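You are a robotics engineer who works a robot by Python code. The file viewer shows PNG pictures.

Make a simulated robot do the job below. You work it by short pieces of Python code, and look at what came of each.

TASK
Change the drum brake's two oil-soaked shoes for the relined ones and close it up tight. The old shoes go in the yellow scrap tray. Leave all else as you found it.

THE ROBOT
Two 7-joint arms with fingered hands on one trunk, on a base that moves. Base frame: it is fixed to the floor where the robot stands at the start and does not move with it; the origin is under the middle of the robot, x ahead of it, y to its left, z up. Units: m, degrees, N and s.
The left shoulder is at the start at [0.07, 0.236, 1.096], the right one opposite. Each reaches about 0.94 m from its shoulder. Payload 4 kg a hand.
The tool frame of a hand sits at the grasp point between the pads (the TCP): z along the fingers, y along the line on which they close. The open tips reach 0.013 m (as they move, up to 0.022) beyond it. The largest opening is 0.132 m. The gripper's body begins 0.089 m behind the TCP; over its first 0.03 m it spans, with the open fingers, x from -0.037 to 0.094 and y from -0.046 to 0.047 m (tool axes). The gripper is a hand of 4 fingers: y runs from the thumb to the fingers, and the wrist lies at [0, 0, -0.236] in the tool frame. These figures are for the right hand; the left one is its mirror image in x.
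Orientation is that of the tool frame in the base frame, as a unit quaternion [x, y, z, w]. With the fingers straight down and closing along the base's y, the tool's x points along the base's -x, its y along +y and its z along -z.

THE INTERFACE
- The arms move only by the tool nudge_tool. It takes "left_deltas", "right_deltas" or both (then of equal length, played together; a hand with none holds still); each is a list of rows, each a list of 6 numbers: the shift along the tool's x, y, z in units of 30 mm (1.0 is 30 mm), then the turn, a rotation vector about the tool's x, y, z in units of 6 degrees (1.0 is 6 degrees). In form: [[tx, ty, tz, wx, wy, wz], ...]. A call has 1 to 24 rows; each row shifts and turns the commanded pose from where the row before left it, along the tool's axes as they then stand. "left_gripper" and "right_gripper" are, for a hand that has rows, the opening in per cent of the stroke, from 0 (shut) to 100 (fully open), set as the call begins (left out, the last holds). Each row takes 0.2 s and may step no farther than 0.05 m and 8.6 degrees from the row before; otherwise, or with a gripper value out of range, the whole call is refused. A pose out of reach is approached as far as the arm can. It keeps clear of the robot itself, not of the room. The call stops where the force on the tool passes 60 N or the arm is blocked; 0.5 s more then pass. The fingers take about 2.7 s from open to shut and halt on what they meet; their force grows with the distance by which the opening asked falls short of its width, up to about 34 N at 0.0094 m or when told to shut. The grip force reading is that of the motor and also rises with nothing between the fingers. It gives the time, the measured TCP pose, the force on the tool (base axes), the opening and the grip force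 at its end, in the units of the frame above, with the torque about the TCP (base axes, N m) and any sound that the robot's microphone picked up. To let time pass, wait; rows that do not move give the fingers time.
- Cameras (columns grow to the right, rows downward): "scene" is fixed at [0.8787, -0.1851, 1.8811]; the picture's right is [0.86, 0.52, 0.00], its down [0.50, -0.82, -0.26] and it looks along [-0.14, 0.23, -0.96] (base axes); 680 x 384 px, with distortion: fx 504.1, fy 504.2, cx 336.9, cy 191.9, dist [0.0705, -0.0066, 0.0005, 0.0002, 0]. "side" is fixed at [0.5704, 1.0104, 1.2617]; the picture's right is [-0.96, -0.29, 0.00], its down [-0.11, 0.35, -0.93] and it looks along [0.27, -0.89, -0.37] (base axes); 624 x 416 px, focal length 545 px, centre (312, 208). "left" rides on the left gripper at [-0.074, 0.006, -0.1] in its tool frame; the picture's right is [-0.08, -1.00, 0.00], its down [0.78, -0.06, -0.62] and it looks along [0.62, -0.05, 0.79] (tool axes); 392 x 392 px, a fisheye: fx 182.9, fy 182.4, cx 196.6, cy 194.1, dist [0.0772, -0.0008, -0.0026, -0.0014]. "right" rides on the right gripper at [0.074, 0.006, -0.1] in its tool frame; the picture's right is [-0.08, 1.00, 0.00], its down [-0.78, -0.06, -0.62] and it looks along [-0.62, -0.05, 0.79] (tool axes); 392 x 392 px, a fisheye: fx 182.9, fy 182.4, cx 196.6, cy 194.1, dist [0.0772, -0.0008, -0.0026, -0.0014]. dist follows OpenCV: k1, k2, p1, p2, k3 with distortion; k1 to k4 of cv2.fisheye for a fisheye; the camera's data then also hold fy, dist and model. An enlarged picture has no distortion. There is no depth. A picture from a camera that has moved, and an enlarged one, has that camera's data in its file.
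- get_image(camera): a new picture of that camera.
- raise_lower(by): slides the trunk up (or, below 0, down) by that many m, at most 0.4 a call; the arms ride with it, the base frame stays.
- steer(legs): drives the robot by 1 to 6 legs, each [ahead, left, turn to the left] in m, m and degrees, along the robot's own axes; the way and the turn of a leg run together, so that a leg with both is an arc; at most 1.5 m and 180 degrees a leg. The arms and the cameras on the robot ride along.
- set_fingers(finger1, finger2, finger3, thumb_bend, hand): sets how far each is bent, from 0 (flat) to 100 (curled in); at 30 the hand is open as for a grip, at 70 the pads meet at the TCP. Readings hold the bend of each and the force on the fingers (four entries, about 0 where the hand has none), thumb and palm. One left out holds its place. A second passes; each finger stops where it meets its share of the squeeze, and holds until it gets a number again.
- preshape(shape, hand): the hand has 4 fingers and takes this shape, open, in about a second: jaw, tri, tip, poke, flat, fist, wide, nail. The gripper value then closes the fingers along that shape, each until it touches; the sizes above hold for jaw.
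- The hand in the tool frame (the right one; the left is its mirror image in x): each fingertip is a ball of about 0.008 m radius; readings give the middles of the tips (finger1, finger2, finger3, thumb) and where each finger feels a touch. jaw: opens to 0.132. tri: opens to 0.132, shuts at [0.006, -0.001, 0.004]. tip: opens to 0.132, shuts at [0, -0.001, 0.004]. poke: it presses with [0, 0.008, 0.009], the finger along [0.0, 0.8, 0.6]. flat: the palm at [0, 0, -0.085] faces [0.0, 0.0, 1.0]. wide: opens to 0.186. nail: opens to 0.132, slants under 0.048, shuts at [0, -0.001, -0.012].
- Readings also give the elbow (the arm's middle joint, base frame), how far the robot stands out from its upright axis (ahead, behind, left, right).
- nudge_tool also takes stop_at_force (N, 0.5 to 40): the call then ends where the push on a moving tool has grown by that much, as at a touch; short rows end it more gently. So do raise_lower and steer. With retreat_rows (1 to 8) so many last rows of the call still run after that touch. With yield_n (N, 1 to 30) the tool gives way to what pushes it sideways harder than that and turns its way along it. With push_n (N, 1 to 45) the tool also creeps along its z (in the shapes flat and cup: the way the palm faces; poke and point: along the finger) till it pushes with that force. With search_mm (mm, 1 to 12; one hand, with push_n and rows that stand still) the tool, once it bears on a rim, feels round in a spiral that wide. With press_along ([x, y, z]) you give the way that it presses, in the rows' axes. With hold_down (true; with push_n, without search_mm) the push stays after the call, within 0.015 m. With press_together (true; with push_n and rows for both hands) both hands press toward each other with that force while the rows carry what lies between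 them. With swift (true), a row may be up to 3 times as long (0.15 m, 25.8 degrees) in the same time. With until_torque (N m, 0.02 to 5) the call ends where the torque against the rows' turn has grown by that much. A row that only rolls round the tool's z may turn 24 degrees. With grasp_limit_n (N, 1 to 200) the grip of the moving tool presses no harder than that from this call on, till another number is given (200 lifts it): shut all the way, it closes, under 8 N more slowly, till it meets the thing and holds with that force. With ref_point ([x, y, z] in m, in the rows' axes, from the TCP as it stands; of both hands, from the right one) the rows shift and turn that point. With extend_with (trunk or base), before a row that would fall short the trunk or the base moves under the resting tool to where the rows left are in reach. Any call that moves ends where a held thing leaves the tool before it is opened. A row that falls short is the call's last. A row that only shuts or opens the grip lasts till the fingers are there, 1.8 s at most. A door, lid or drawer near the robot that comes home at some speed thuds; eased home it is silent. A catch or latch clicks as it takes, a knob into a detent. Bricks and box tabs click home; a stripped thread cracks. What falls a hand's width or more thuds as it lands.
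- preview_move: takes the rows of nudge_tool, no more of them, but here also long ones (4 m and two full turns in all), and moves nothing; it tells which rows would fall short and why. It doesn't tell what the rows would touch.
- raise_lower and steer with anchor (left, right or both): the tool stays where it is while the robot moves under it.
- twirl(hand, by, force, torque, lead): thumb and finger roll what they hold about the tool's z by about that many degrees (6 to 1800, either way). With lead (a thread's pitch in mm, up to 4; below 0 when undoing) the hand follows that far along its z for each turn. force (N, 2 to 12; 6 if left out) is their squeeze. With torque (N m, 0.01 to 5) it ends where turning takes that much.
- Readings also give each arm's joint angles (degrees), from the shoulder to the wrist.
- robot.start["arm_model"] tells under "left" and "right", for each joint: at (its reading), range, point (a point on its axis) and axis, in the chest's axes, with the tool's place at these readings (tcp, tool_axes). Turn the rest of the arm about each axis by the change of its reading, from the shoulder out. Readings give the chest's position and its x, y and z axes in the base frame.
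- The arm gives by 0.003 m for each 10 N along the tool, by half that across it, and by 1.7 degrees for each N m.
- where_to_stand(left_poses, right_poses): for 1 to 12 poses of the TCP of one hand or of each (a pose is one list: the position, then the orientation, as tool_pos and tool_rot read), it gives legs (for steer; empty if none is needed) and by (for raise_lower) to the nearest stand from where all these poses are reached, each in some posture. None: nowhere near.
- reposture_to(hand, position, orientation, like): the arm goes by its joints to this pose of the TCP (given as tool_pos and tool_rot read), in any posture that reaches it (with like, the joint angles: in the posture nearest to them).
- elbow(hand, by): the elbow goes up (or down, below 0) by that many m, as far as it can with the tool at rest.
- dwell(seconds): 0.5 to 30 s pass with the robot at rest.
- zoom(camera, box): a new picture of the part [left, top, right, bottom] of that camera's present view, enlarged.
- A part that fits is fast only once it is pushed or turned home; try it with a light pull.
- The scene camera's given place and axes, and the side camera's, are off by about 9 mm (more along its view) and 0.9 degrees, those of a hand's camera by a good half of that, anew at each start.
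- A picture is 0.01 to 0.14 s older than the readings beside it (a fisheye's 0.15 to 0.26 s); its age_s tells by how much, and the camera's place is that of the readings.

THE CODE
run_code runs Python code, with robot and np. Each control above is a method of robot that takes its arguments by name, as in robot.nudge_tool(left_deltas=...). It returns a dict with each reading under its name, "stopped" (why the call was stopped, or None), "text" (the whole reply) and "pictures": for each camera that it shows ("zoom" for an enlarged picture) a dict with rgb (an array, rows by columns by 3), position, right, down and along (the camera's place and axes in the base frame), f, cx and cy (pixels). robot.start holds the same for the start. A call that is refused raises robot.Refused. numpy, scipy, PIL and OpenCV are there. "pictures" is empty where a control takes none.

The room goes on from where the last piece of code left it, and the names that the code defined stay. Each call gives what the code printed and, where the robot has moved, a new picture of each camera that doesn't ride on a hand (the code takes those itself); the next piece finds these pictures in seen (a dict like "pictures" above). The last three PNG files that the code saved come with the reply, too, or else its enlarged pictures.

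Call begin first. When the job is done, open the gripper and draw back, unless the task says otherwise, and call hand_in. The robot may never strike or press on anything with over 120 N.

Request:
begin()

```text
The code runs in /workdir/runs/start0.
time: 0.0
left_tool_pos: [0.594, 0.1562, 1.0778]
left_tool_rot: [0.0, 1.0, 0.0, 0.001]
left_wrist_force: [-0.3, 0.1, -0.4]
left_moment: [-0.01, 0.02, -0.02]
left_finger_gap: 0.1316
left_grip_force: 0.1
left_shape: jaw
left_bend: [30.0, 30.0, 30.0, 30.0]
left_finger forces: [0.0, 0.0, 0.0, 0.1, 0.0, 0.1]
left_fingertips: [[-0.0229, 0.0741, 0.004], [0.0003, 0.0733, 0.0049], [0.0237, 0.0738, 0.0043], [-0.0005, -0.0758, 0.0031]]
left_joint angles: [140.1, 7.8, -134.9, 67.3, -83.6, 57.8, -138.1]
left_elbow: [0.3089, 0.2596, 1.3454]
right_tool_pos: [0.4866, -0.2783, 1.0614]
right_tool_rot: [-0.001, 1.0, 0.0, -0.001]
right_wrist_force: [-0.4, 0.5, -0.6]
right_moment: [0.0, 0.0, -0.01]
right_finger_gap: 0.1322
right_grip_force: 0.1
right_shape: jaw
right_bend: [30.0, 30.0, 30.0, 30.0]
right_finger forces: [0.0, 0.0, 0.0, 0.1, 0.0, 0.0]
right_fingertips: [[0.0228, 0.0741, 0.0053], [0.0004, 0.0741, 0.0052], [-0.0228, 0.0741, 0.0059], [-0.0001, -0.0749, 0.0038]]
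right_joint angles: [-23.8, 146.4, 41.9, 102.0, -79.2, 48.7, 49.8]
right_elbow: [0.2129, -0.4108, 1.3629]
trunk travel left (down, up): [-0.575, 0.365]
robot x, y, heading: [-0.0042, -0.0014, -0.2]
stands out: [0.695, 0.288, 0.342, 0.495]
chest position: [0.0036, -0.0001, 1.0944]
chest axes: [[1.0, 0.0, -0.0035], [0.0, 1.0, 0.0006], [0.0035, -0.0006, 1.0]]
at 0 s; pictures: scene, side
```

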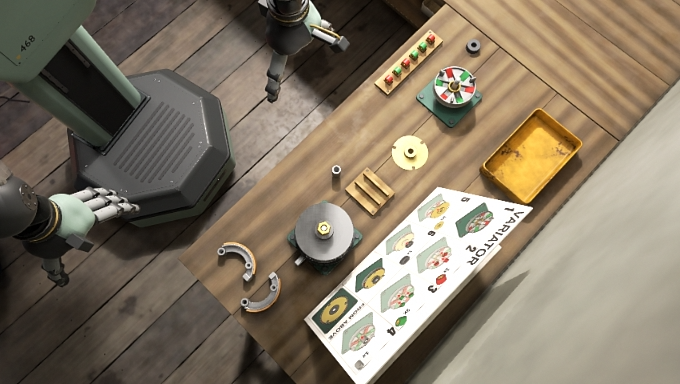

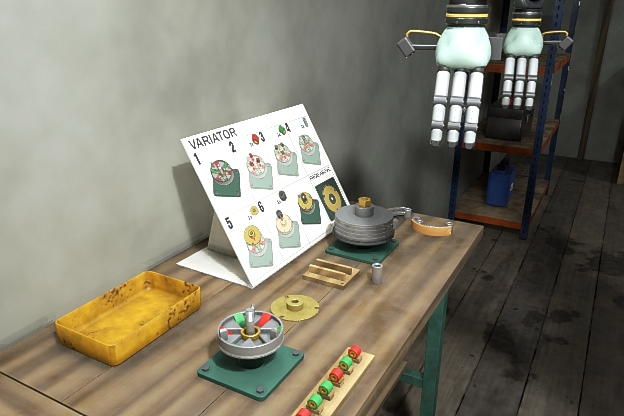

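```python
from PIL import Image
import json
def save(p,name):
    Image.fromarray(p['rgb']).save(name)
print(robot.start.keys())
print(robot.start['arm_model'])
z=robot.zoom(camera='scene',box=[200,180,380,320]); save(z['pictures']['zoom'],'a.png')
print({k:v for k,v in z['pictures']['zoom'].items() if k!='rgb'}, z['pictures']['zoom']['rgb'].shape)
z=robot.zoom(camera='side',box=[290,170,470,300]); save(z['pictures']['zoom'],'b.png')
z=robot.zoom(camera='scene',box=[280,150,540,384]); save(z['pictures']['zoom'],'c.png')
```

```text
dict_keys(['stopped', 'text', 'time', 'left_tool_pos', 'left_tool_rot', 'left_wrist_force', 'left_moment', 'left_finger_gap', 'left_grip_force', 'left_shape', 'left_bend', 'left_finger forces', 'left_fingertips', 'left_joint angles', 'left_elbow', 'right_tool_pos', 'right_tool_rot', 'right_wrist_force', 'right_moment', 'right_finger_gap', 'right_grip_force', 'right_shape', 'right_bend', 'right_finger forces', 'right_fingertips', 'right_joint angles', 'right_elbow', 'trunk travel left (down, up)', 'robot x, y, heading', 'stands out', 'chest position', 'chest axes', 'pictures', 'arm_model'])
{'left': {'at': [140.09, 7.8, -134.94, 67.29, -83.65, 57.85, -138.07], 'range': [[-66.0, 170.0], [-23.0, 147.0], [-147.0, 147.0], [2.0, 144.0], [-84.0, 84.0], [-115.0, 115.0], [-172.0, 172.0]], 'point': [[0.0662, 0.163, 0.0004], [0.0662, 0.2362, 0.0004], [0.1321, 0.2504, 0.0798], [0.305, 0.2615, 0.2533], [0.5408, 0.1074, 0.2649], [0.5855, 0.1568, 0.2234], [0.5858, 0.1567, 0.1684]], 'axis': [[0.0, -1.0, 0.0006], [-0.7693, 0.0004, 0.6389], [-0.6329, -0.1363, -0.7621], [0.4833, 0.6995, -0.5264], [-0.3504, -0.3965, -0.8485], [-0.7439, 0.6683, -0.0051], [-0.0062, 0.0008, 1.0]], 'slides': [False, False, False, False, False, False, False], 'tcp': [0.5869, 0.1566,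 -0.0129], 'tool_axes': [[-1.0, 0.0, -0.0062], [0.0, 1.0, -0.0008], [0.0062, -0.0008, -1.0]]}, 'right': {'at': [-23.84, 146.37, 41.87, 102.0, -79.18, 48.71, 49.78], 'range': [[-66.0, 170.0], [-23.0, 147.0], [-147.0, 147.0], [2.0, 144.0], [-84.0, 84.0], [-115.0, 115.0], [-172.0, 172.0]], 'point': [[0.0662, -0.1616, 0.0006], [0.0662, -0.2348, 0.0007], [0.101, -0.2925, 0.0802], [0.2082, -0.4096, 0.267], [0.432, -0.2384, 0.2571], [0.4773, -0.2765, 0.2056], [0.4777, -0.2765, 0.1506]], 'axis': [[0.0, -1.0, 0.0006], [-0.9161, 0.0003, 0.401], [0.3339, -0.5533, 0.7631], [-0.4461, 0.6204, 0.645], [0.4993, -0.4256, 0.7547], [0.6459, 0.7635, 0.0033], [0.006, -0.0008, -1.0]], 'slides': [False, False, False, False, False, False, False], 'tcp': [0.4788, -0.2767, -0.0307], 'tool_axes': [[-1.0, 0.0001, -0.006], [0.0001, 1.0, -0.0008], [0.006, -0.0008, -1.0]]}}
{'position': array([ 0.8787, -0.1851,  1.8811]), 'right': array([0.8553, 0.5181, 0.    ]), 'down': array([ 0.4997, -0.825 , -0.2641]), 'along': array([-0.1368,  0.2259, -0.9645]), 'f': 1393.0, 'cx': 468.5, 'cy': 32.9, 'age_s': 0.033} (385, 680, 3)
at 0 s; pictures: a.png, b.png, c.png
```

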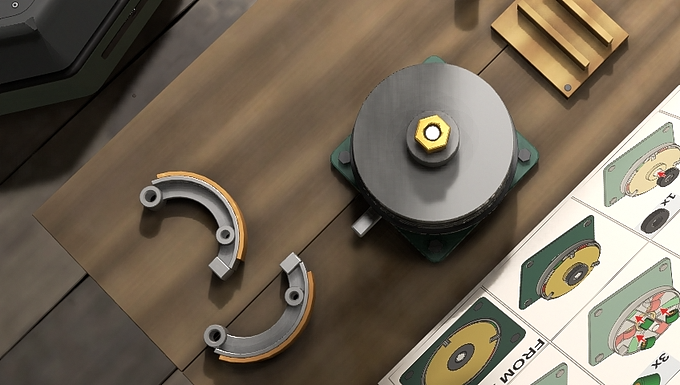

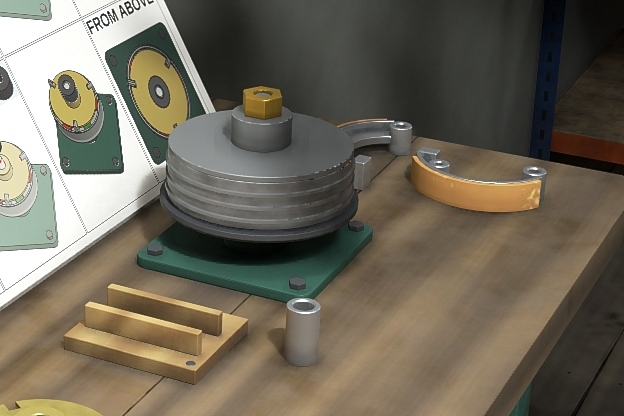

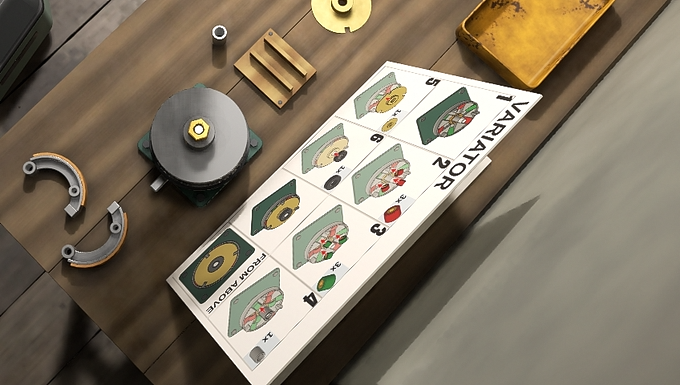

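```python
import cv2
from scipy.spatial.transform import Rotation as R
def Z(cam,box,name):
    p=robot.zoom(camera=cam,box=box)['pictures']['zoom']; save(p,name); return p
pa=Z('scene',[270,190,380,290],'a.png')
pb=Z('side',[320,185,424,270],'b.png')
pc=Z('scene',[200,225,310,325],'c.png')
for p in (pa,pb,pc): print({k:v for k,v in p.items() if k!='rgb'},p['rgb'].shape)
print({k:v for k,v in robot.start['pictures']['scene'].items() if k!='rgb'})
```

```text
{'position': array([ 0.8787, -0.1851,  1.8811]), 'right': array([0.8553, 0.5181, 0.    ]), 'down': array([ 0.4997, -0.825 , -0.2641]), 'along': array([-0.1368,  0.2259, -0.9645]), 'f': 1946.1, 'cx': 385.6, 'cy': 7.3, 'age_s': 0.033} (385, 680, 3)
{'position': array([0.5704, 1.0104, 1.2617]), 'right': array([-0.9567, -0.291 ,  0.    ]), 'down': array([-0.1062,  0.3493, -0.931 ]), 'along': array([ 0.2709, -0.8907, -0.3651]), 'f': 2666.3, 'cx': 18.4, 'cy': 112.6, 'age_s': 0.027} (416, 624, 3)
{'position': array([ 0.8787, -0.1851,  1.8811]), 'right': array([0.8553, 0.5181, 0.    ]), 'down': array([ 0.4997, -0.825 , -0.2641]), 'along': array([-0.1368,  0.2259, -0.9645]), 'f': 1950.8, 'cx': 655.3, 'cy': -127.4, 'age_s': 0.033} (385, 680, 3)
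{'position': array([ 0.8787, -0.1851,  1.8811]), 'right': array([0.8553, 0.5181, 0.    ]), 'down': array([ 0.4997, -0.825 , -0.2641]), 'along': array([-0.1368,  0.2259, -0.9645]), 'f': 504.1, 'cx': 336.9, 'cy': 191.9, 'fy': 504.2, 'dist': array([ 0.0705, -0.0066,  0.0005,  0.0002,  0.    ]), 'model': 'radial', 'age_s': 0.033}
at 0 s; pictures: a.png, b.png, c.png
```

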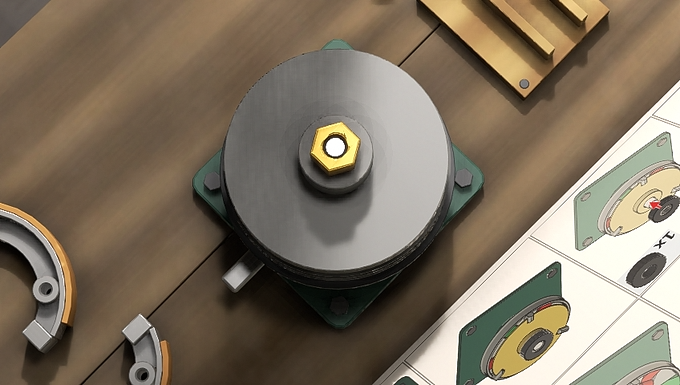

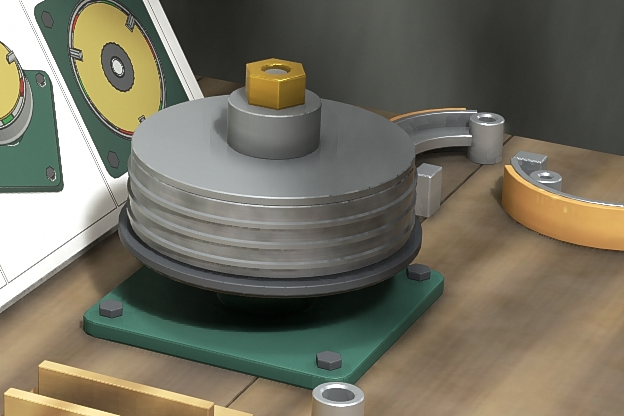

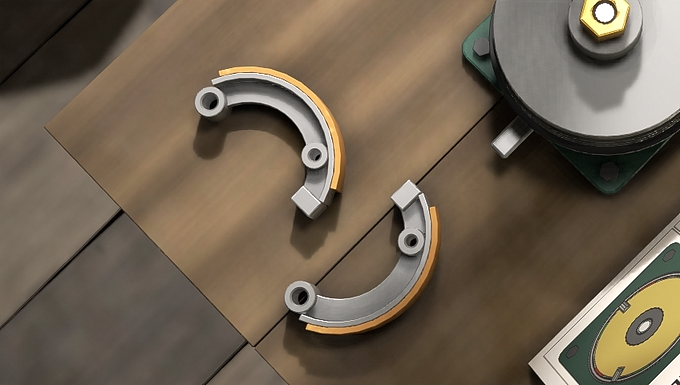

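```python
def ray(p,u,v):
    if 'dist' in p and p.get('dist') is not None:
        K=np.array([[p['f'],0,p['cx']],[0,p.get('fy',p['f']),p['cy']],[0,0,1.]])
        pt=np.array([[[u,v]]],float)
        if p.get('model')=='radial':
            x,y=cv2.undistortPoints(pt,K,np.array(p['dist'],float))[0,0]
        else:
            x,y=cv2.fisheye.undistortPoints(pt,K,np.array(p['dist'],float))[0,0]
    else:
        x=(u-p['cx'])/p['f']; y=(v-p['cy'])/p['f']
    d=np.array(p['along'])+x*np.array(p['right'])+y*np.array(p['down'])
    return np.array(p['position'],float),d/np.linalg.norm(d)
def tri(*obs):
    A=np.zeros((3,3));b=np.zeros(3);rs=[]
    for p,u,v in obs:
        o,d=ray(p,u,v);M=np.eye(3)-np.outer(d,d);A+=M;b+=M@o;rs.append((o,M))
    x=np.linalg.solve(A,b)
    return x,[round(float(np.linalg.norm(M@(x-o))),4) for o,M in rs]
def onz(p,u,v,z):
    o,d=ray(p,u,v);return o+d*(z-o[2])/d[2]
def proj(p,X):
    d=np.array(X)-p['position']
    c=np.array([d@p['right'],d@p['down'],d@p['along']])
    if p.get('dist') is not None:
        K=np.array([[p['f'],0,p['cx']],[0,p.get('fy',p['f']),p['cy']],[0,0,1.]])
        if p.get('model')=='radial':
            return cv2.projectPoints(c.reshape(1,1,3),np.zeros(3),np.zeros(3),K,np.array(p['dist'],float))[0][0,0]
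        return cv2.fisheye.projectPoints(c.reshape(1,1,3),np.zeros(3),np.zeros(3),K,np.array(p['dist'],float))[0][0,0]
    return np.array([p['cx']+p['f']*c[0]/c[2],p['cy']+p['f']*c[1]/c[2]])
np.set_printoptions(precision=4,suppress=True)
print('nut top',tri((pa,336,146),(pb,276,69)))
print('bolt',tri((pa,213,181),(pb,418,270)))
print('bolt',tri((pa,463,178),(pb,111,306)))
print('shoe eye',tri((pc,300,296),(pb,487,118)))
print('shoe small eye',tri((pc,315,155),(pb,547,176)))
print('lever',tri((pa,232,282),(pb,430,167)))
S=robot.start['pictures']['scene'];D=robot.start['pictures']['side']
print('tray',tri((S,539,108),(D,56,321)))
print('tube',tri((S,336,170),(D,377,265)))
```

```text
nut top (array([ 0.7622, -0.025 ,  0.8715]), [0.0099, 0.0099])
bolt (array([ 0.7014, -0.0635,  0.7707]), [0.0116, 0.0116])
bolt (array([0.822 , 0.0133, 0.7704]), [0.01, 0.01])
shoe eye (array([ 0.6932, -0.2339,  0.7797]), [0.013, 0.013])
shoe small eye (array([ 0.6567, -0.1654,  0.7807]), [0.0124, 0.0124])
lever (array([ 0.7253, -0.1123,  0.7957]), [0.0085, 0.0085])
tray (array([1.0501, 0.4893, 0.8347]), [0.0426, 0.0426])
tube (array([0.7069, 0.1134, 0.7972]), [0.0104, 0.0104])
at 0 s; pictures: none, as the robot has not moved
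```

```python
for n,(u,v) in dict(corner=(179,257),edge2=(444,5),corner2=(290,377),trayA=(539,108),trayB=(582,143),trayC=(530,204),trayD=(482,168),rack=(370,190),tube=(336,174),plate=(410,152),vari=(450,100),posterL=(305,319),posterR=(440,187),shoe1=(237,258),shoe2=(265,296)).items():
    print(n,onz(S,u,v,0.765))
q=[0,1,0,0]
print(robot.where_to_stand(right_poses=[[0.76,-0.025,0.86]+q,[0.66,-0.22,0.78]+q,[0.76,-0.025,1.0]+q],left_poses=[[0.76,-0.025,0.86]+q,[0.97,0.42,0.86]+q])['text'])
l=robot.get_image(camera='left')['pictures']['left'];save(l,'a.png')
r=robot.get_image(camera='right')['pictures']['right'];save(r,'b.png')
print({k:v for k,v in r.items() if k!='rgb'})
```

```text
corner [ 0.5001 -0.2307  0.765 ]
edge2 [0.6982 0.6341 0.765 ]
corner2 [ 0.8429 -0.3131  0.765 ]
trayA [1.0236 0.5015 0.765 ]
trayB [1.1455 0.4714 0.765 ]
trayC [1.1079 0.278  0.765 ]
trayD [0.9776 0.2991 0.765 ]
rack [0.7831 0.1196 0.765 ]
tube [0.6963 0.112  0.765 ]
plate [0.8166 0.2479 0.765 ]
vari [0.8341 0.4128 0.765 ]
posterL [ 0.808  -0.1999  0.765 ]
posterR [0.9167 0.2089 0.765 ]
shoe1 [ 0.6101 -0.1673  0.765 ]
shoe2 [ 0.7083 -0.204   0.765 ]
legs: [[0.3, 0.075, 0.0], [0.0, 0.0, -15.0]]
by: 0.0
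{'position': array([ 0.4114, -0.2723,  1.1605]), 'right': array([ 0.0763,  0.9971, -0.0014]), 'down': array([ 0.7857, -0.0593,  0.6157]), 'along': array([ 0.6138, -0.0479, -0.788 ]), 'f': 182.9, 'cx': 196.6, 'cy': 194.1, 'fy': 182.4, 'dist': array([ 0.0772, -0.0008, -0.0026, -0.0014]), 'model': 'fisheye', 'age_s': 0.188}
at 0 s; pictures: scene, side, a.png, b.png
```

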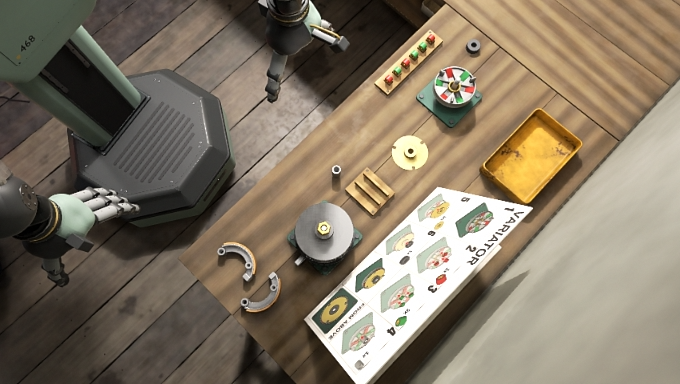

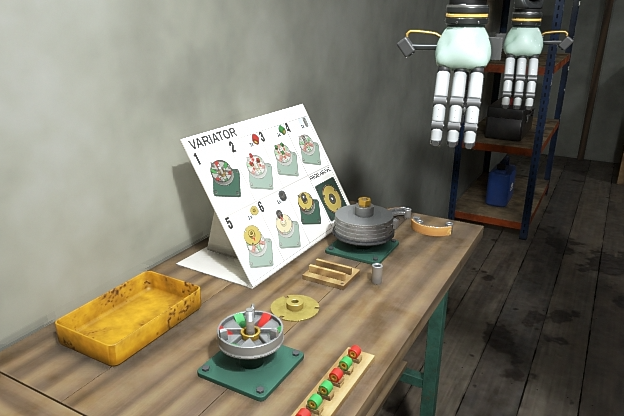

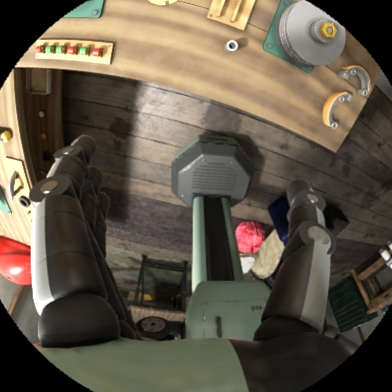

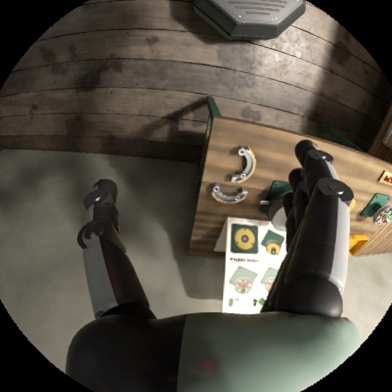

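```python
from scipy.optimize import least_squares
AM=robot.start['arm_model']
last=robot.start
def fk(hand,q,allpts=False):
    m=AM[hand]; Rm=np.eye(3); t=np.zeros(3); pts=[]
    for i in range(7):
        a=np.array(m['axis'][i]);a/=np.linalg.norm(a);p=np.array(m['point'][i])
        pts.append(Rm@p+t)
        Ri=R.from_rotvec(a*np.radians(q[i]-m['at'][i])).as_matrix()
        t=t+Rm@(p-Ri@p); Rm=Rm@Ri
    P=Rm@np.array(m['tcp'])+t; O=Rm@np.array(m['tool_axes']).T
    return (P,O,pts) if allpts else (P,O)
def ik(hand,P,O,n=25,seed=0):
    rg=np.array(AM[hand]['range']);mid=rg.mean(1);hw=(rg[:,1]-rg[:,0])/2
    rs=np.random.RandomState(seed);out=[]
    for k in range(n):
        q0=mid+hw*rs.uniform(-.8,.8,7)
        def f(q):
            p,o=fk(hand,q)
            return np.r_[(p-P)*100,R.from_matrix(O.T@o).as_rotvec()*30,0.3*((q-mid)/hw)**3]
        s=least_squares(f,q0,bounds=(rg[:,0],rg[:,1]),max_nfev=60)
        if np.linalg.norm(s.fun[:6])<0.3:
            if not any(np.abs(s.x-o).max()<10 for o in out): out.append(s.x)
    return out
def Rdown(yaw):
    # fingers down; yaw 0: tool y along +y
    return R.from_euler('z',yaw,degrees=True)*R.from_quat([0,1,0,0])
for hand,y in (('right',0.0),('right',-0.15),('left',0.0)):
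  for dz in (-0.25,-0.45):
    for yaw in (0,90,180):
        sols=ik(hand,np.array([0.5,y,dz]),Rdown(yaw).as_matrix(),n=8)
        print(hand,y,dz,yaw)
        for s in sols: print('   ',np.round(s),'elbow',fk(hand,s,True)[2][3])
print(tri((S,532,208),(D,180,139)))
```

```text
right 0.0 -0.25 0
right 0.0 -0.25 90
    [ 120.    6. -118.   97.  -62.   27.   -0.] elbow [ 0.3758 -0.2462  0.1607]
right 0.0 -0.25 180
    [ 120.    6. -119.   97.  -62.   27.  -90.] elbow [ 0.3753 -0.2458  0.1617]
right 0.0 -0.45 0
    [  90.    5. -116.   84.  -64.    3.   80.] elbow [ 0.4146 -0.2398 -0.0127]
    [  21.   -5.  -36.   91.   23. -112.  -75.] elbow [ 0.2132 -0.1855 -0.3117]
right 0.0 -0.45 90
    [  90.    5. -117.   84.  -63.    3.  -10.] elbow [ 0.4147 -0.2395 -0.0119]
    [  17.  -12.  -23.   91.  -10. -112. -145.] elbow [ 0.1912 -0.1531 -0.3145]
right 0.0 -0.45 180
    [  91.    5. -117.   85.  -63.    3. -100.] elbow [ 0.4148 -0.2383 -0.0094]
    [  22.   -4.  -39.   90.   29. -113.  101.] elbow [ 0.2193 -0.1904 -0.3095]
right -0.15 -0.25 0
right -0.15 -0.25 90
    [ 122.   28. -123.  109.  -65.   21.  -13.] elbow [ 0.3446 -0.3758  0.1563]
right -0.15 -0.25 180
    [ 122.   28. -123.  109.  -65.   22. -103.] elbow [ 0.3442 -0.3751  0.1576]
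right -0.15 -0.45 0
    [  90.   28. -117.   97.  -64.   -3.   68.] elbow [ 0.3855 -0.3746 -0.0096]
    [  13.    3.  -18.  102.   17. -115.  -88.] elbow [ 0.1752 -0.2428 -0.3305]
right -0.15 -0.45 90
    [  91.   28. -117.   97.  -64.   -3.  -22.] elbow [ 0.3855 -0.3745 -0.0093]
    [  11.   -8.   -2.  102.  -19. -115. -159.] elbow [ 0.1642 -0.1828 -0.33  ]
right -0.15 -0.45 180
    [  14.    4.  -20.  102.   21. -115.   90.] elbow [ 0.1781 -0.2491 -0.3293]
    [  91.   28. -118.   97.  -63.   -2. -111.] elbow [ 0.3863 -0.373  -0.0057]
left 0.0 -0.25 0
    [ 120.    6. -119.   97.  -62.   27.  -90.] elbow [0.3754 0.2457 0.1615]
left 0.0 -0.25 90
    [ 120.    6. -119.   97.  -62.   27.   -0.] elbow [0.3759 0.2463 0.1605]
left 0.0 -0.25 180
left 0.0 -0.45 0
    [  91.    5. -117.   84.  -63.    3. -100.] elbow [ 0.4148  0.2383 -0.0096]
    [  22.   -4.  -39.   90.   29. -113.  101.] elbow [ 0.2197  0.1911 -0.3096]
left 0.0 -0.45 90
    [  90.    5. -117.   84.  -64.    3.  -10.] elbow [ 0.4147  0.2395 -0.0121]
    [  17.  -12.  -23.   91.  -10. -112. -145.] elbow [ 0.1917  0.1541 -0.3145]
left 0.0 -0.45 180
    [  90.    5. -116.   84.  -64.    3.   80.] elbow [ 0.4147  0.2399 -0.0129]
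    [  21.   -5.  -36.   91.   22. -112.  -75.] elbow [ 0.2136  0.1863 -0.3118]
(array([1.0663, 0.1703, 1.0202]), [0.0053, 0.0053])
at 0 s; pictures: none, as the robot has not moved
```

```python
def st(r,hands=('left','right'),full=False):
    global last
    last=r
    print('t',r['time'],'stopped:',r['stopped'])
    for h in hands:
        Rm=R.from_quat(r[h+'_tool_rot']).as_matrix()
        yaw=np.degrees(np.arctan2(-Rm[0,1],Rm[1,1]))
        print(' ',h,'pos',r[h+'_tool_pos'],'yaw %.1f'%yaw,'z',Rm[:,2].round(3),'F',r[h+'_wrist_force'],'M',r[h+'_moment'],'gap',r[h+'_finger_gap'],'grip',r[h+'_grip_force'])
        if full: print('     q',r[h+'_joint angles'],'ff',r[h+'_finger forces'],'tips',r[h+'_fingertips'],'bend',r[h+'_bend'])
    ex=[k for k in r if k not in robot.start and k!='pictures']
    for k in ex: print('  ',k,r[k])
    return r
r=st(robot.raise_lower(by=0.2))
r=st(robot.reposture_to(hand='right',position=[0.40,-0.25,1.08],orientation=list(Rdown(90).as_quat()),like=[120,35,-123,115,-65,15,-20]),full=True)
r=st(robot.reposture_to(hand='left',position=[0.40,0.25,1.08],orientation=list(Rdown(90).as_quat()),like=[120,35,-123,115,-65,15,-20]),full=True)
print(r['text'])
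```

```text
t 3.0 stopped: None
  left pos [0.5957, 0.1549, 1.2775] yaw -0.0 z [ 0.     0.002 -1.   ] F [0.0, 0.5, 0.4] M [0.02, 0.0, 0.0] gap 0.1316 grip 0.0
  right pos [0.4857, -0.2775, 1.2602] yaw 0.1 z [-0.004  0.002 -1.   ] F [-0.3, -0.5, -0.2] M [-0.01, -0.01, 0.01] gap 0.1322 grip 0.1
t 10.2 stopped: None
  left pos [0.5946, 0.1559, 1.2781] yaw -0.0 z [ 0.     0.002 -1.   ] F [0.2, 0.0, -1.0] M [-0.01, 0.01, -0.04] gap 0.1316 grip 0.0
     q [140.1, 7.8, -134.9, 67.4, -83.6, 57.8, -138.0] ff [0.0, 0.0, 0.1, 0.1, 0.1, 0.0] tips [[-0.0229, 0.0741, 0.004], [0.0003, 0.0733, 0.0049], [0.0237, 0.0738, 0.0043], [-0.0005, -0.0758, 0.0031]] bend [30.0, 30.0, 30.0, 30.0]
  right pos [0.3994, -0.2495, 1.0792] yaw 89.8 z [ 0.006 -0.    -1.   ] F [-0.1, 0.0, 0.3] M [-0.02, 0.01, -0.04] gap 0.1322 grip 0.0
     q [139.2, 49.9, -129.5, 133.8, -70.0, 21.6, -12.7] ff [0.0, 0.0, 0.1, 0.1, 0.0, 0.0] tips [[0.0228, 0.0741, 0.0053], [0.0004, 0.0741, 0.0052], [-0.0228, 0.0741, 0.0059], [-0.0001, -0.0749, 0.0038]] bend [30.0, 30.0, 30.0, 30.0]
t 13.9 stopped: None
  left pos [0.3988, 0.2513, 1.08] yaw 89.8 z [-0.001  0.001 -1.   ] F [0.0, -0.3, 0.1] M [0.05, 0.0, -0.01] gap 0.1316 grip 0.1
     q [139.7, 49.5, -129.9, 133.4, -70.0, 22.2, -13.3] ff [0.0, 0.1, 0.0, 0.0, 0.0, 0.0] tips [[-0.0229, 0.0741, 0.004], [0.0003, 0.0733, 0.0049], [0.0237, 0.0738, 0.0043], [-0.0005, -0.0758, 0.0031]] bend [30.0, 30.0, 30.0, 30.0]
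  right pos [0.4017, -0.2491, 1.0798] yaw 89.8 z [ 0.004 -0.001 -1.   ] F [-0.3, -0.2, -0.1] M [0.03, 0.02, 0.01] gap 0.1322 grip 0.1
     q [140.3, 49.2, -130.7, 133.6, -69.0, 22.1, -12.7] ff [0.0, 0.1, 0.0, 0.0, 0.0, 0.0] tips [[0.0228, 0.0741, 0.0053], [0.0004, 0.0741, 0.0052], [-0.0228, 0.0741, 0.0059], [-0.0001, -0.0749, 0.0038]] bend [30.0, 30.0, 30.0, 30.0]
time: 13.9
left_tool_pos: [0.3988, 0.2513, 1.08]
left_tool_rot: [-0.706, 0.708, 0.001, 0.0]
left_wrist_force: [0.0, -0.3, 0.1]
left_moment: [0.05, 0.0, -0.01]
left_finger_gap: 0.1316
left_grip_force: 0.1
left_shape: jaw
left_bend: [30.0, 30.0, 30.0, 30.0]
left_finger forces: [0.0, 0.1, 0.0, 0.0, 0.0, 0.0]
left_fingertips: [[-0.0229, 0.0741, 0.004], [0.0003, 0.0733, 0.0049], [0.0237, 0.0738, 0.0043], [-0.0005, -0.0758, 0.0031]]
left_joint angles: [139.7, 49.5, -129.9, 133.4, -70.0, 22.2, -13.3]
left_elbow: [0.2417, 0.485, 1.4708]
right_tool_pos: [0.4017, -0.2491, 1.0798]
right_tool_rot: [-0.706, 0.708, -0.002, 0.001]
right_wrist_force: [-0.3, -0.2, -0.1]
right_moment: [0.03, 0.02, 0.01]
right_finger_gap: 0.1322
right_grip_force: 0.1
right_shape: jaw
right_bend: [30.0, 30.0, 30.0, 30.0]
right_finger forces: [0.0, 0.1, 0.0, 0.0, 0.0, 0.0]
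right_fingertips: [[0.0228, 0.0741, 0.0053], [0.0004, 0.0741, 0.0052], [-0.0228, 0.0741, 0.0059], [-0.0001, -0.0749, 0.0038]]
right_joint angles: [140.3, 49.2, -130.7, 133.6, -69.0, 22.1, -12.7]
right_elbow: [0.2437, -0.4808, 1.4718]
trunk travel left (down, up): [-0.775, 0.165]
robot x, y, heading: [-0.0042, -0.0014, -0.2]
stands out: [0.487, 0.288, 0.564, 0.563]
chest position: [0.0035, 0.0007, 1.2946]
chest axes: [[1.0, 0.0, -0.0028], [0.0, 1.0, 0.0], [0.0028, 0.0, 1.0]]
at 14 s; pictures: scene, side
```

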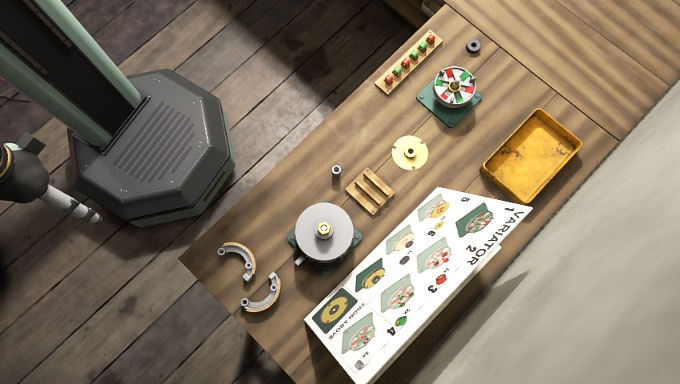

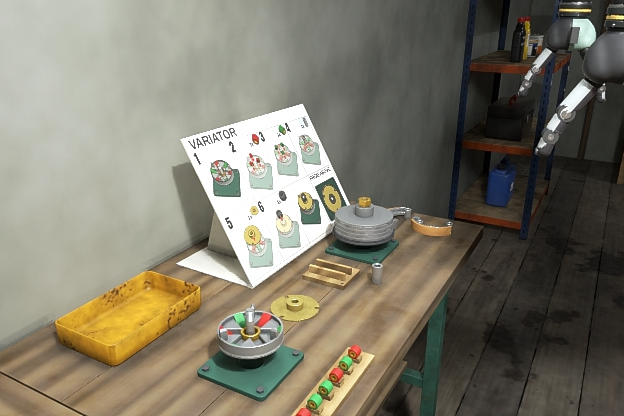

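```python
r=st(robot.steer(legs=[[0,0,-13],[0.225,0.10,0]]))
print(r['robot x, y, heading'],r['chest position'])
def pic(cam,name=None):
    p=robot.get_image(camera=cam)['pictures'][cam]
    if name: save(p,name)
    return p
l=pic('left','a.png');rr=pic('right','b.png')
```

```text
t 17.2 stopped: None
  left pos [0.6859, 0.202, 1.0803] yaw 76.9 z [ 0.     0.003 -1.   ] F [0.1, 0.7, 0.7] M [-0.02, 0.01, 0.02] gap 0.1316 grip 0.0
  right pos [0.5732, -0.2838, 1.0801] yaw 76.8 z [ 0.001 -0.002 -1.   ] F [-0.1, -0.2, 0.1] M [-0.06, -0.01, 0.0] gap 0.1322 grip 0.1
[0.2425, 0.048, -12.9] [0.2429, 0.0463, 1.2949]
at 17 s; pictures: scene, side, a.png, b.png
```

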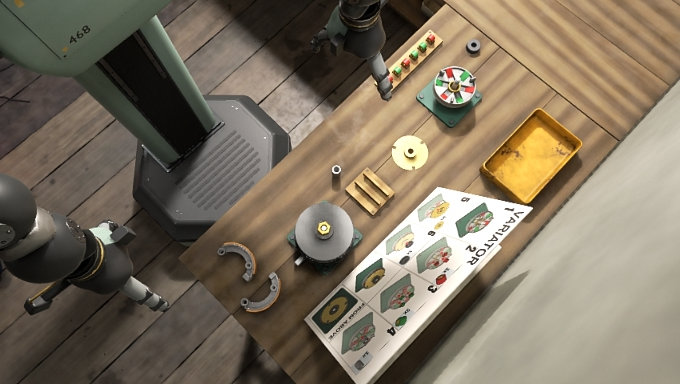

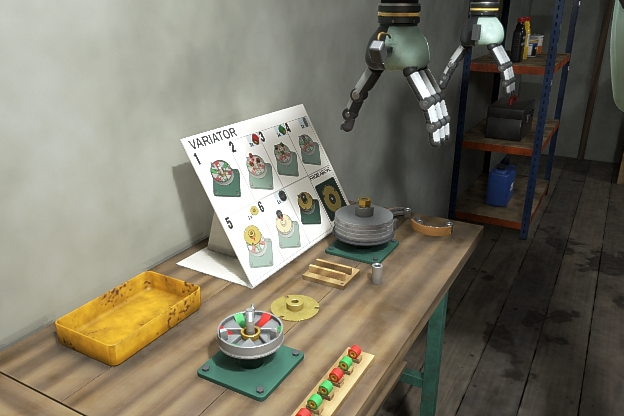

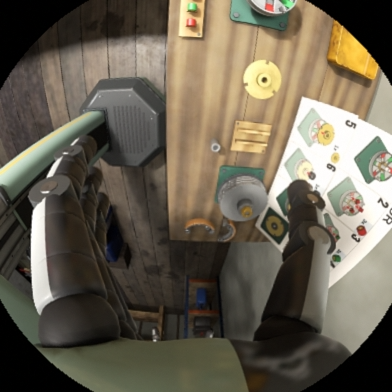

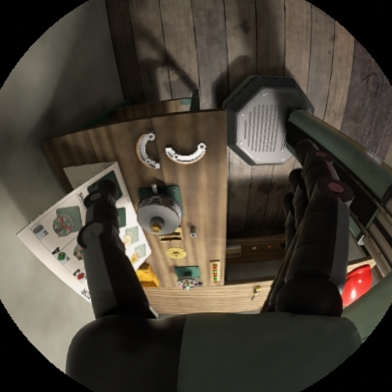

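```python
def pose(hand,r=None):
    r=r or last
    return np.array(r[hand+'_tool_pos'],float),R.from_quat(r[hand+'_tool_rot'])
def mkrows(P0,R0,P1,R1,step=0.025,ang=7.0,n=None):
    rv=(R0.inv()*R1).as_rotvec()
    if n is None:
        n=int(max(1,np.ceil(np.linalg.norm(P1-P0)/step),np.ceil(np.degrees(np.linalg.norm(rv))/ang)))
    rows=[];Rc=R0
    for i in range(n):
        d=Rc.inv().apply((P1-P0)/n)
        rows.append([float(x) for x in np.r_[d/0.03,np.degrees(rv/n)/6]])
        Rc=Rc*R.from_rotvec(rv/n)
    return rows
def goto(hand,P=None,Rt=None,step=0.025,ang=7.0,grip=None,quiet=False,n=None,**kw):
    global last
    P0,R0=pose(hand)
    P=P0 if P is None else np.array(P,float)
    if Rt is None: Rt=R0
    elif np.isscalar(Rt): Rt=Rdown(Rt)
    rows=mkrows(P0,R0,P,Rt,step,ang,n)
    while rows:
        a={hand+'_deltas':rows[:24]}; rows=rows[24:]
        if grip is not None: a[hand+'_gripper']=grip
        r=robot.nudge_tool(**a,**kw); last=r
        if r['stopped']: break
    if not quiet: st(r,(hand,))
    return r
def hold(hand,n=1,grip=None,quiet=False,**kw):
    global last
    a={hand+'_deltas':[[0]*6]*n}
    if grip is not None: a[hand+'_gripper']=grip
    r=robot.nudge_tool(**a,**kw); last=r
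    if not quiet: st(r,(hand,),True)
    return r
views=[]
def look(cam,name=None,box=None):
    if box is None: p=robot.get_image(camera=cam)['pictures'][cam]
    else: p=robot.zoom(camera=cam,box=[int(b) for b in box])['pictures']['zoom']
    p=dict(p)
    if cam in('left','right'): p['tool']=pose(cam); p['cam']=cam
    if name: save(p,name)
    views.append(p)
    return p
def lookat(cam,X,half,name):
    p=robot.get_image(camera=cam)['pictures'][cam]
    u,v=proj(p,X); H,W=p['rgb'].shape[:2]
    return look(cam,name,[max(0,u-half),max(0,v-half),min(W,u+half),min(H,v+half)])
r=goto('right',[0.745,-0.06,0.99],77)
print(r['text'])
v1=look('right','a.png')
v2=lookat('right',[0.76,-0.025,0.84],50,'b.png')
print({k:v for k,v in v2.items() if k!='rgb'},v2['rgb'].shape)
```

```text
t 20.8 stopped: None
  right pos [0.7459, -0.062, 0.9887] yaw 76.8 z [ 0.001 -0.002 -1.   ] F [-0.1, 0.6, 0.1] M [-0.01, -0.02, 0.0] gap 0.1322 grip 0.2
   right joints allow a turn about the tool's z of [180.0, -180.0]
time: 20.8
left_tool_pos: [0.6852, 0.2023, 1.0802]
left_tool_rot: [-0.622, 0.783, 0.0, 0.001]
left_wrist_force: [0.0, -0.2, 0.2]
left_moment: [-0.02, 0.01, 0.03]
left_finger_gap: 0.1316
left_grip_force: 0.1
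left_shape: jaw
left_bend: [30.0, 30.0, 30.0, 30.0]
left_finger forces: [0.0, 0.1, 0.1, 0.0, 0.0, 0.0]
left_fingertips: [[-0.0229, 0.0741, 0.004], [0.0003, 0.0733, 0.0049], [0.0237, 0.0738, 0.0043], [-0.0005, -0.0758, 0.0031]]
left_joint angles: [139.8, 49.5, -129.8, 133.5, -70.0, 22.3, -13.1]
left_elbow: [0.5842, 0.4672, 1.4662]
right_tool_pos: [0.7459, -0.062, 0.9887]
right_tool_rot: [-0.621, 0.783, -0.001, 0.0]
right_wrist_force: [-0.1, 0.6, 0.1]
right_moment: [-0.01, -0.02, 0.0]
right_finger_gap: 0.1322
right_grip_force: 0.2
right_shape: jaw
right_bend: [30.0, 30.0, 30.0, 30.0]
right_finger forces: [0.0, 0.1, 0.1, 0.1, 0.0, 0.0]
right_fingertips: [[0.0228, 0.0741, 0.0053], [0.0004, 0.0741, 0.0052], [-0.0228, 0.0741, 0.0059], [-0.0001, -0.0749, 0.0038]]
right_joint angles: [114.1, 3.7, -121.6, 93.2, -59.0, 22.3, -1.0]
right_elbow: [0.5723, -0.2671, 1.4207]
right joints allow a turn about the tool's z of: [180.0, -180.0]
trunk travel left (down, up): [-0.774, 0.166]
robot x, y, heading: [0.2424, 0.048, -12.9]
stands out: [0.604, 0.288, 0.565, 0.308]
chest position: [0.2449, 0.0472, 1.2938]
chest axes: [[0.9746, -0.2239, -0.0035], [0.2239, 0.9746, -0.0011], [0.0036, 0.0003, 1.0]]
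{'position': array([ 0.7218, -0.1331,  1.0896]), 'right': array([-0.9537,  0.3005,  0.0005]), 'down': array([0.2373, 0.7519, 0.6151]), 'along': array([ 0.1845,  0.5868, -0.7884]), 'f': 653.7, 'cx': 210.5, 'cy': 366.5, 'age_s': 0.183, 'tool': (array([ 0.7459, -0.062 ,  0.9887]), Rotation.from_matrix(array([[-0.2277, -0.9737,  0.0012],
                            [-0.9737,  0.2277, -0.0016],
                            [ 0.0012, -0.0016, -1.    ]]))), 'cam': 'right'} (392, 392, 3)
at 21 s; pictures: scene, side, a.png, b.png
```

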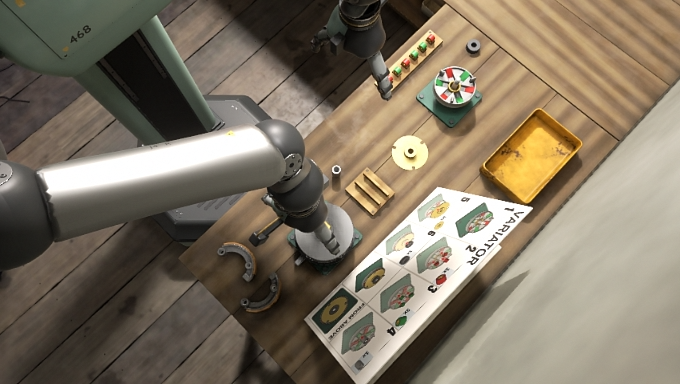

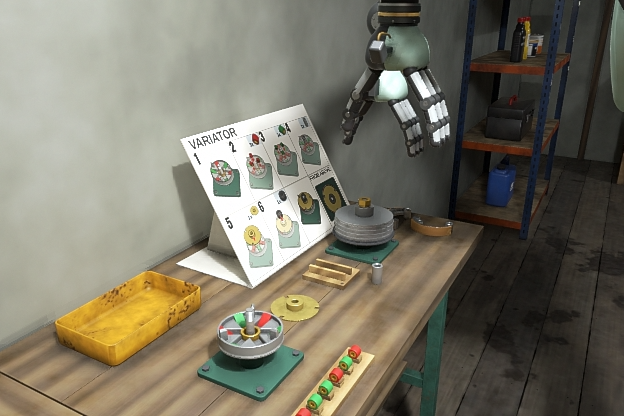

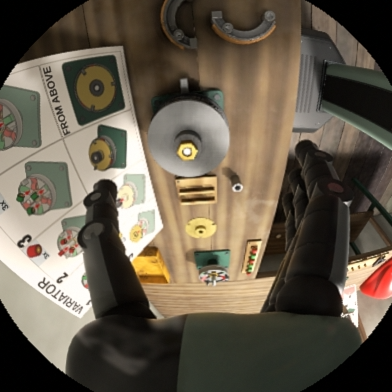

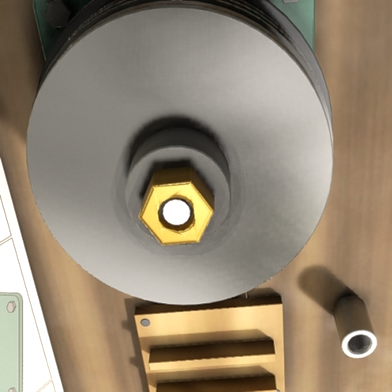

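```python
goto('left',[0.68,0.30,1.10],77)
cal=[]
def grid(ps,name,cols=2):
    ims=[p['rgb'] if isinstance(p,dict) else p for p in ps]
    H=max(i.shape[0] for i in ims);W=max(i.shape[1] for i in ims)
    rows=int(np.ceil(len(ims)/cols));G=np.zeros((rows*H,cols*W,3),np.uint8)
    for k,i in enumerate(ims): G[(k//cols)*H:(k//cols)*H+i.shape[0],(k%cols)*W:(k%cols)*W+i.shape[1]]=i
    Image.fromarray(G).save(name)
for P,yaw in (([0.76,-0.025,0.94],77),([0.76,-0.025,0.94],-13),([0.76,-0.025,0.94],167),([0.76,-0.025,0.94],235)):
    goto('right',P,yaw,ang=8)
    hold('right',2,quiet=True)
    cal.append(lookat('right',[0.76,-0.025,0.84],65,None))
grid(cal,'a.png')
goto('right',[0.76,-0.025,0.96],77,ang=8)
```

```text
t 22.6 stopped: None
  left pos [0.6788, 0.3006, 1.0989] yaw 76.9 z [ 0.002  0.001 -1.   ] F [0.5, 0.4, 0.1] M [0.02, 0.02, -0.02] gap 0.1316 grip 0.1
   left joints allow a turn about the tool's z of [140.0, -200.0]
t 23.8 stopped: None
  right pos [0.7621, -0.0259, 0.9388] yaw 76.8 z [-0.002 -0.004 -1.   ] F [-0.2, 0.1, -0.4] M [-0.02, -0.01, -0.03] gap 0.1322 grip 0.1
   right joints allow a turn about the tool's z of [180.0, -180.0]
t 27.1 stopped: None
  right pos [0.7568, -0.0257, 0.9408] yaw -12.7 z [-0.006  0.001 -1.   ] F [0.4, -1.0, 0.2] M [-0.04, -0.01, 0.0] gap 0.1322 grip 0.1
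   right joints allow a turn about the tool's z of [90.0, -280.0]
t 32.5 stopped: None
  right pos [0.7617, -0.0256, 0.941] yaw 166.9 z [-0.002  0.004 -1.   ] F [-0.5, -0.8, -0.3] M [0.0, -0.02, -0.02] gap 0.1322 grip 0.1
   right joints allow a turn about the tool's z of [270.0, -100.0]
t 35.2 stopped: None
  right pos [0.7607, -0.0264, 0.9388] yaw -124.6 z [ 0.002  0.001 -1.   ] F [-0.1, -0.4, -0.2] M [-0.01, -0.03, 0.03] gap 0.1322 grip 0.1
   right joints allow a turn about the tool's z of [340.0, -30.0]
t 40.1 stopped: None
  right pos [0.761, -0.0251, 0.9622] yaw 76.8 z [ 0.001 -0.004 -1.   ] F [0.2, -0.1, -0.2] M [0.02, -0.01, -0.01] gap 0.1322 grip 0.0
   right joints allow a turn about the tool's z of [180.0, -190.0]
at 40 s; pictures: scene, side, a.png
```

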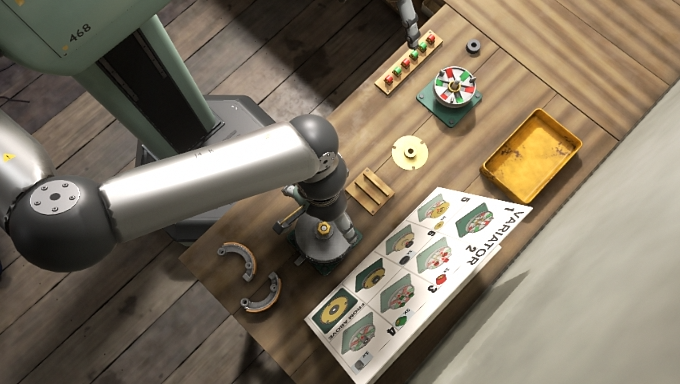

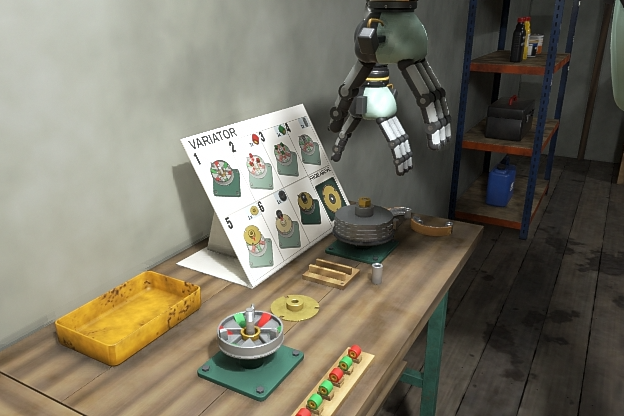

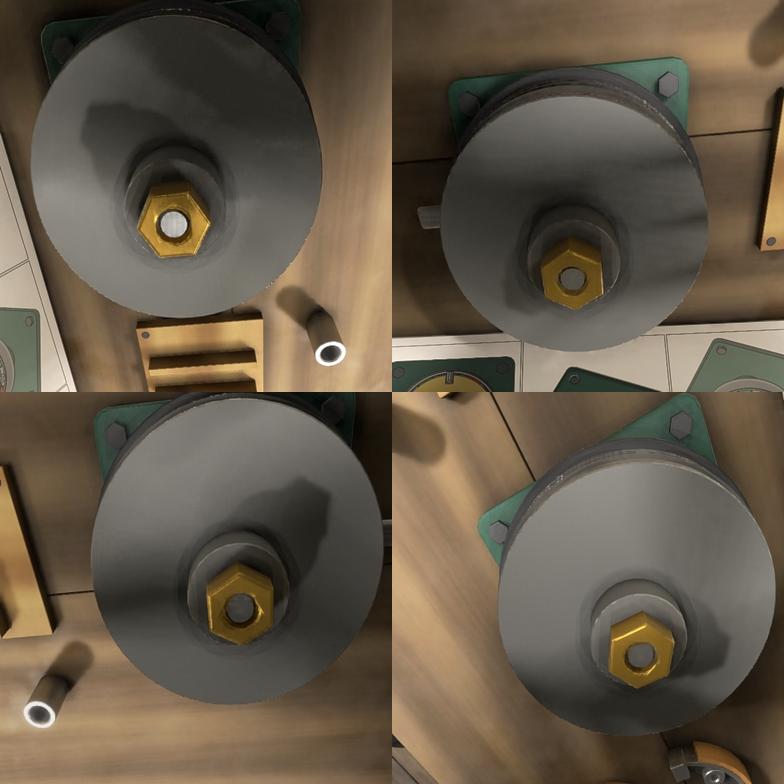

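```python
def corr(p,c):
    # apply mount correction c=(dt in cam axes, rotvec in cam axes)
    M=np.array([p['right'],p['down'],p['along']]).T
    U,_,Vt=np.linalg.svd(M);M=U@Vt
    M2=M@R.from_rotvec(c[3:6]).as_matrix()
    q=dict(p);q['position']=np.array(p['position'])+M@c[:3];q['right'],q['down'],q['along']=M2.T
    return q
OBS={'stud':[(cal[0],174,224),(cal[1],180,279),(cal[2],241,216),(cal[3],248,263),(v2,176,211)],
'tube':[(cal[0],330,353),(cal[2],39,322),(v2,360,343)],
'screw':[(cal[0],146,335),(v2,146,322),(cal[1],379,241)],
'NR':[(cal[1],77,101),(cal[0],281,22)],
'NL':[(cal[1],277,85),(cal[3],107,139)],
'FL':[(cal[2],116,43),(cal[3],289,32)]}
def BA(OBS):
    names=list(OBS);X0=np.concatenate([tri(*OBS[n])[0] for n in names])
    def f(x):
        res=[]
        for i,n in enumerate(names):
            for p,u,v in OBS[n]:
                res+=list((proj(corr(p,x[:6]),x[6+3*i:9+3*i])-[u,v])/1.5)
        return np.r_[res,x[:3]/0.004,x[3:6]/np.radians(0.5)]
    s=least_squares(f,np.r_[np.zeros(6),X0],x_scale=0.001)
    print('corr',s.x[:3],np.degrees(s.x[3:6]),'rms px',1.5*np.sqrt(np.mean(s.fun[:-6]**2)))
    C=np.linalg.inv(s.jac.T@s.jac);sd=np.sqrt(np.diag(C));print('sd',sd[:6])
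    for i,n in enumerate(names): print(n,s.x[6+3*i:9+3*i],sd[6+3*i:9+3*i],'raw',X0[3*i:3*i+3])
    print(np.round(s.fun*1.5,1))
    return s.x[:6],{n:s.x[6+3*i:9+3*i] for i,n in enumerate(names)}
CR,LM=BA(OBS)
for p in cal:
    P,Rt=p['tool'];print(P,Rt.inv().apply(p['position']-P),Rt.inv().apply(p['along']),p['f'])
```

```text
corr [-0.0034 -0.0059 -0.0041] [-0.8428 -0.2584 -0.1681] rms px 1.000468345295778
sd [0.001  0.0032 0.0035 0.0063 0.005  0.0064]
stud [ 0.7695 -0.0404  0.8595] [0.0005 0.0005 0.0075] raw [ 0.7677 -0.0398  0.8689]
tube [0.71   0.107  0.7787] [0.0021 0.0048 0.011 ] raw [0.7078 0.1015 0.7864]
screw [0.8338 0.0702 0.7546] [0.0032 0.004  0.0127] raw [0.8276 0.0683 0.7648]
NR [ 0.7047 -0.081   0.7522] [0.0022 0.0023 0.0123] raw [ 0.7053 -0.0756  0.7648]
NL [0.7288 0.0242 0.7561] [0.0014 0.002  0.012 ] raw [0.7325 0.023  0.7675]
FL [0.8335 0.0009 0.75  ] [0.0029 0.0014 0.0124] raw [ 0.8318 -0.0039  0.7623]
[-0.2 -2.6 -0.5 -0.7 -1.7  1.4  2.2 -0.4  0.2  1.8  0.4 -1.6  0.  -0.2
 -0.2  1.4  0.2 -1.4 -0.4  1.5 -0.2 -0.3 -1.  -0.6 -0.8  0.7  0.6 -0.3
  0.7  0.3  0.4  0.4  0.3 -0.4 -1.3 -2.2 -1.5 -2.5 -0.8 -0.5]
[ 0.7623 -0.0257  0.939 ] [ 0.074   0.0069 -0.1   ] [-0.6142 -0.0462  0.7878] 468.5
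[ 0.7568 -0.0255  0.9411] [ 0.0737  0.0046 -0.0989] [-0.6155 -0.0465  0.7868] 470.4
[ 0.7599 -0.0242  0.9417] [ 0.0746  0.0064 -0.0995] [-0.6149 -0.0459  0.7873] 467.4
[ 0.7608 -0.026   0.9387] [ 0.0735  0.0044 -0.1011] [-0.6158 -0.0494  0.7863] 467.4
at 40 s; pictures: none, as the robot has not moved
```

```python
st(robot.preshape(shape='tip',hand='right'),('right',),True)
goto('right',[0.7695,-0.0404,0.92],77,grip=0)
hold('right',1,grip=0)
pt=look('right','a.png')
pt2=look('right','b.png',[146,140,256,250])
print(last['text'][-900:])
```

```text
t 41.0 stopped: None
  right pos [0.761, -0.0249, 0.9623] yaw 76.9 z [ 0.  0. -1.] F [1.2, -0.4, 0.0] M [0.02, -0.02, -0.04] gap 0.1323 grip 0.0
     q [101.8, 0.3, -110.8, 82.3, -70.9, 14.2, -7.6] ff [0.1, 0.0, 0.1, 0.0, 0.0, 0.0] tips [[0.0231, 0.0998, -0.0097], [0.0004, 0.0741, 0.0052], [-0.0228, 0.0999, -0.0097], [-0.0002, -0.0766, 0.0036]] bend [4.0, 30.0, 4.0, 28.0]
t 41.8 stopped: None
  right pos [0.7683, -0.0402, 0.9177] yaw 76.9 z [ 0.  0. -1.] F [-0.3, -0.2, -0.1] M [-0.02, 0.01, 0.04] gap 0.1179 grip 0.1
   right joints allow a turn about the tool's z of [190.0, -180.0]
t 42.5 stopped: None
  right pos [0.7682, -0.0401, 0.9181] yaw 76.9 z [ 0.  0. -1.] F [0.5, 0.2, -0.1] M [0.0, -0.04, 0.01] gap 0.0984 grip 0.1
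     q [97.7, 0.7, -114.0, 79.2, -67.8, 11.6, -10.7] ff [0.0, 0.0, 0.0, 0.1, 0.0, 0.0] tips [[0.0229, 0.1028, -0.0123], [-0.0002, 0.0556, 0.0051], [-0.0225, 0.1028, -0.0119], [-0.0005, -0.0598, 0.0038]] bend [0.0, 42.0, 0.0, 38.0]
   left_mean force [0.13, 0.33, -0.35]
   right_mean force [0.01, -0.14, 0.25]
   right joints allow a turn about the tool's z of [190.0, -180.0]
right_tool_pos: [0.7682, -0.0401, 0.9181]
right_tool_rot: [-0.622, 0.783, 0.0, 0.0]
right_wrist_force: [0.5, 0.2, -0.1]
right_mean force: [0.01, -0.14, 0.25]
right_moment: [0.0, -0.04, 0.01]
right_finger_gap: 0.0984
right_grip_force: 0.1
right_shape: tip
right_bend: [0.0, 42.0, 0.0, 38.0]
right_finger forces: [0.0, 0.0, 0.0, 0.1, 0.0, 0.0]
right_fingertips: [[0.0229, 0.1028, -0.0123], [-0.0002, 0.0556, 0.0051], [-0.0225, 0.1028, -0.0119], [-0.0005, -0.0598, 0.0038]]
right_joint angles: [97.7, 0.7, -114.0, 79.2, -67.8, 11.6, -10.7]
right_elbow: [0.5973, -0.252, 1.3324]
right joints allow a turn about the tool's z of: [190.0, -180.0]
trunk travel left (down, up): [-0.774, 0.166]
robot x, y, heading: [0.2424, 0.048, -12.9]
stands out: [0.614, 0.288, 0.627, 0.301]
chest position: [0.2446, 0.0488, 1.2961]
chest axes: [[0.9746, -0.224, -0.0032], [0.224, 0.9746, -0.0017], [0.0035, 0.0009, 1.0]]
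at 43 s; pictures: scene, side, a.png, b.png
```

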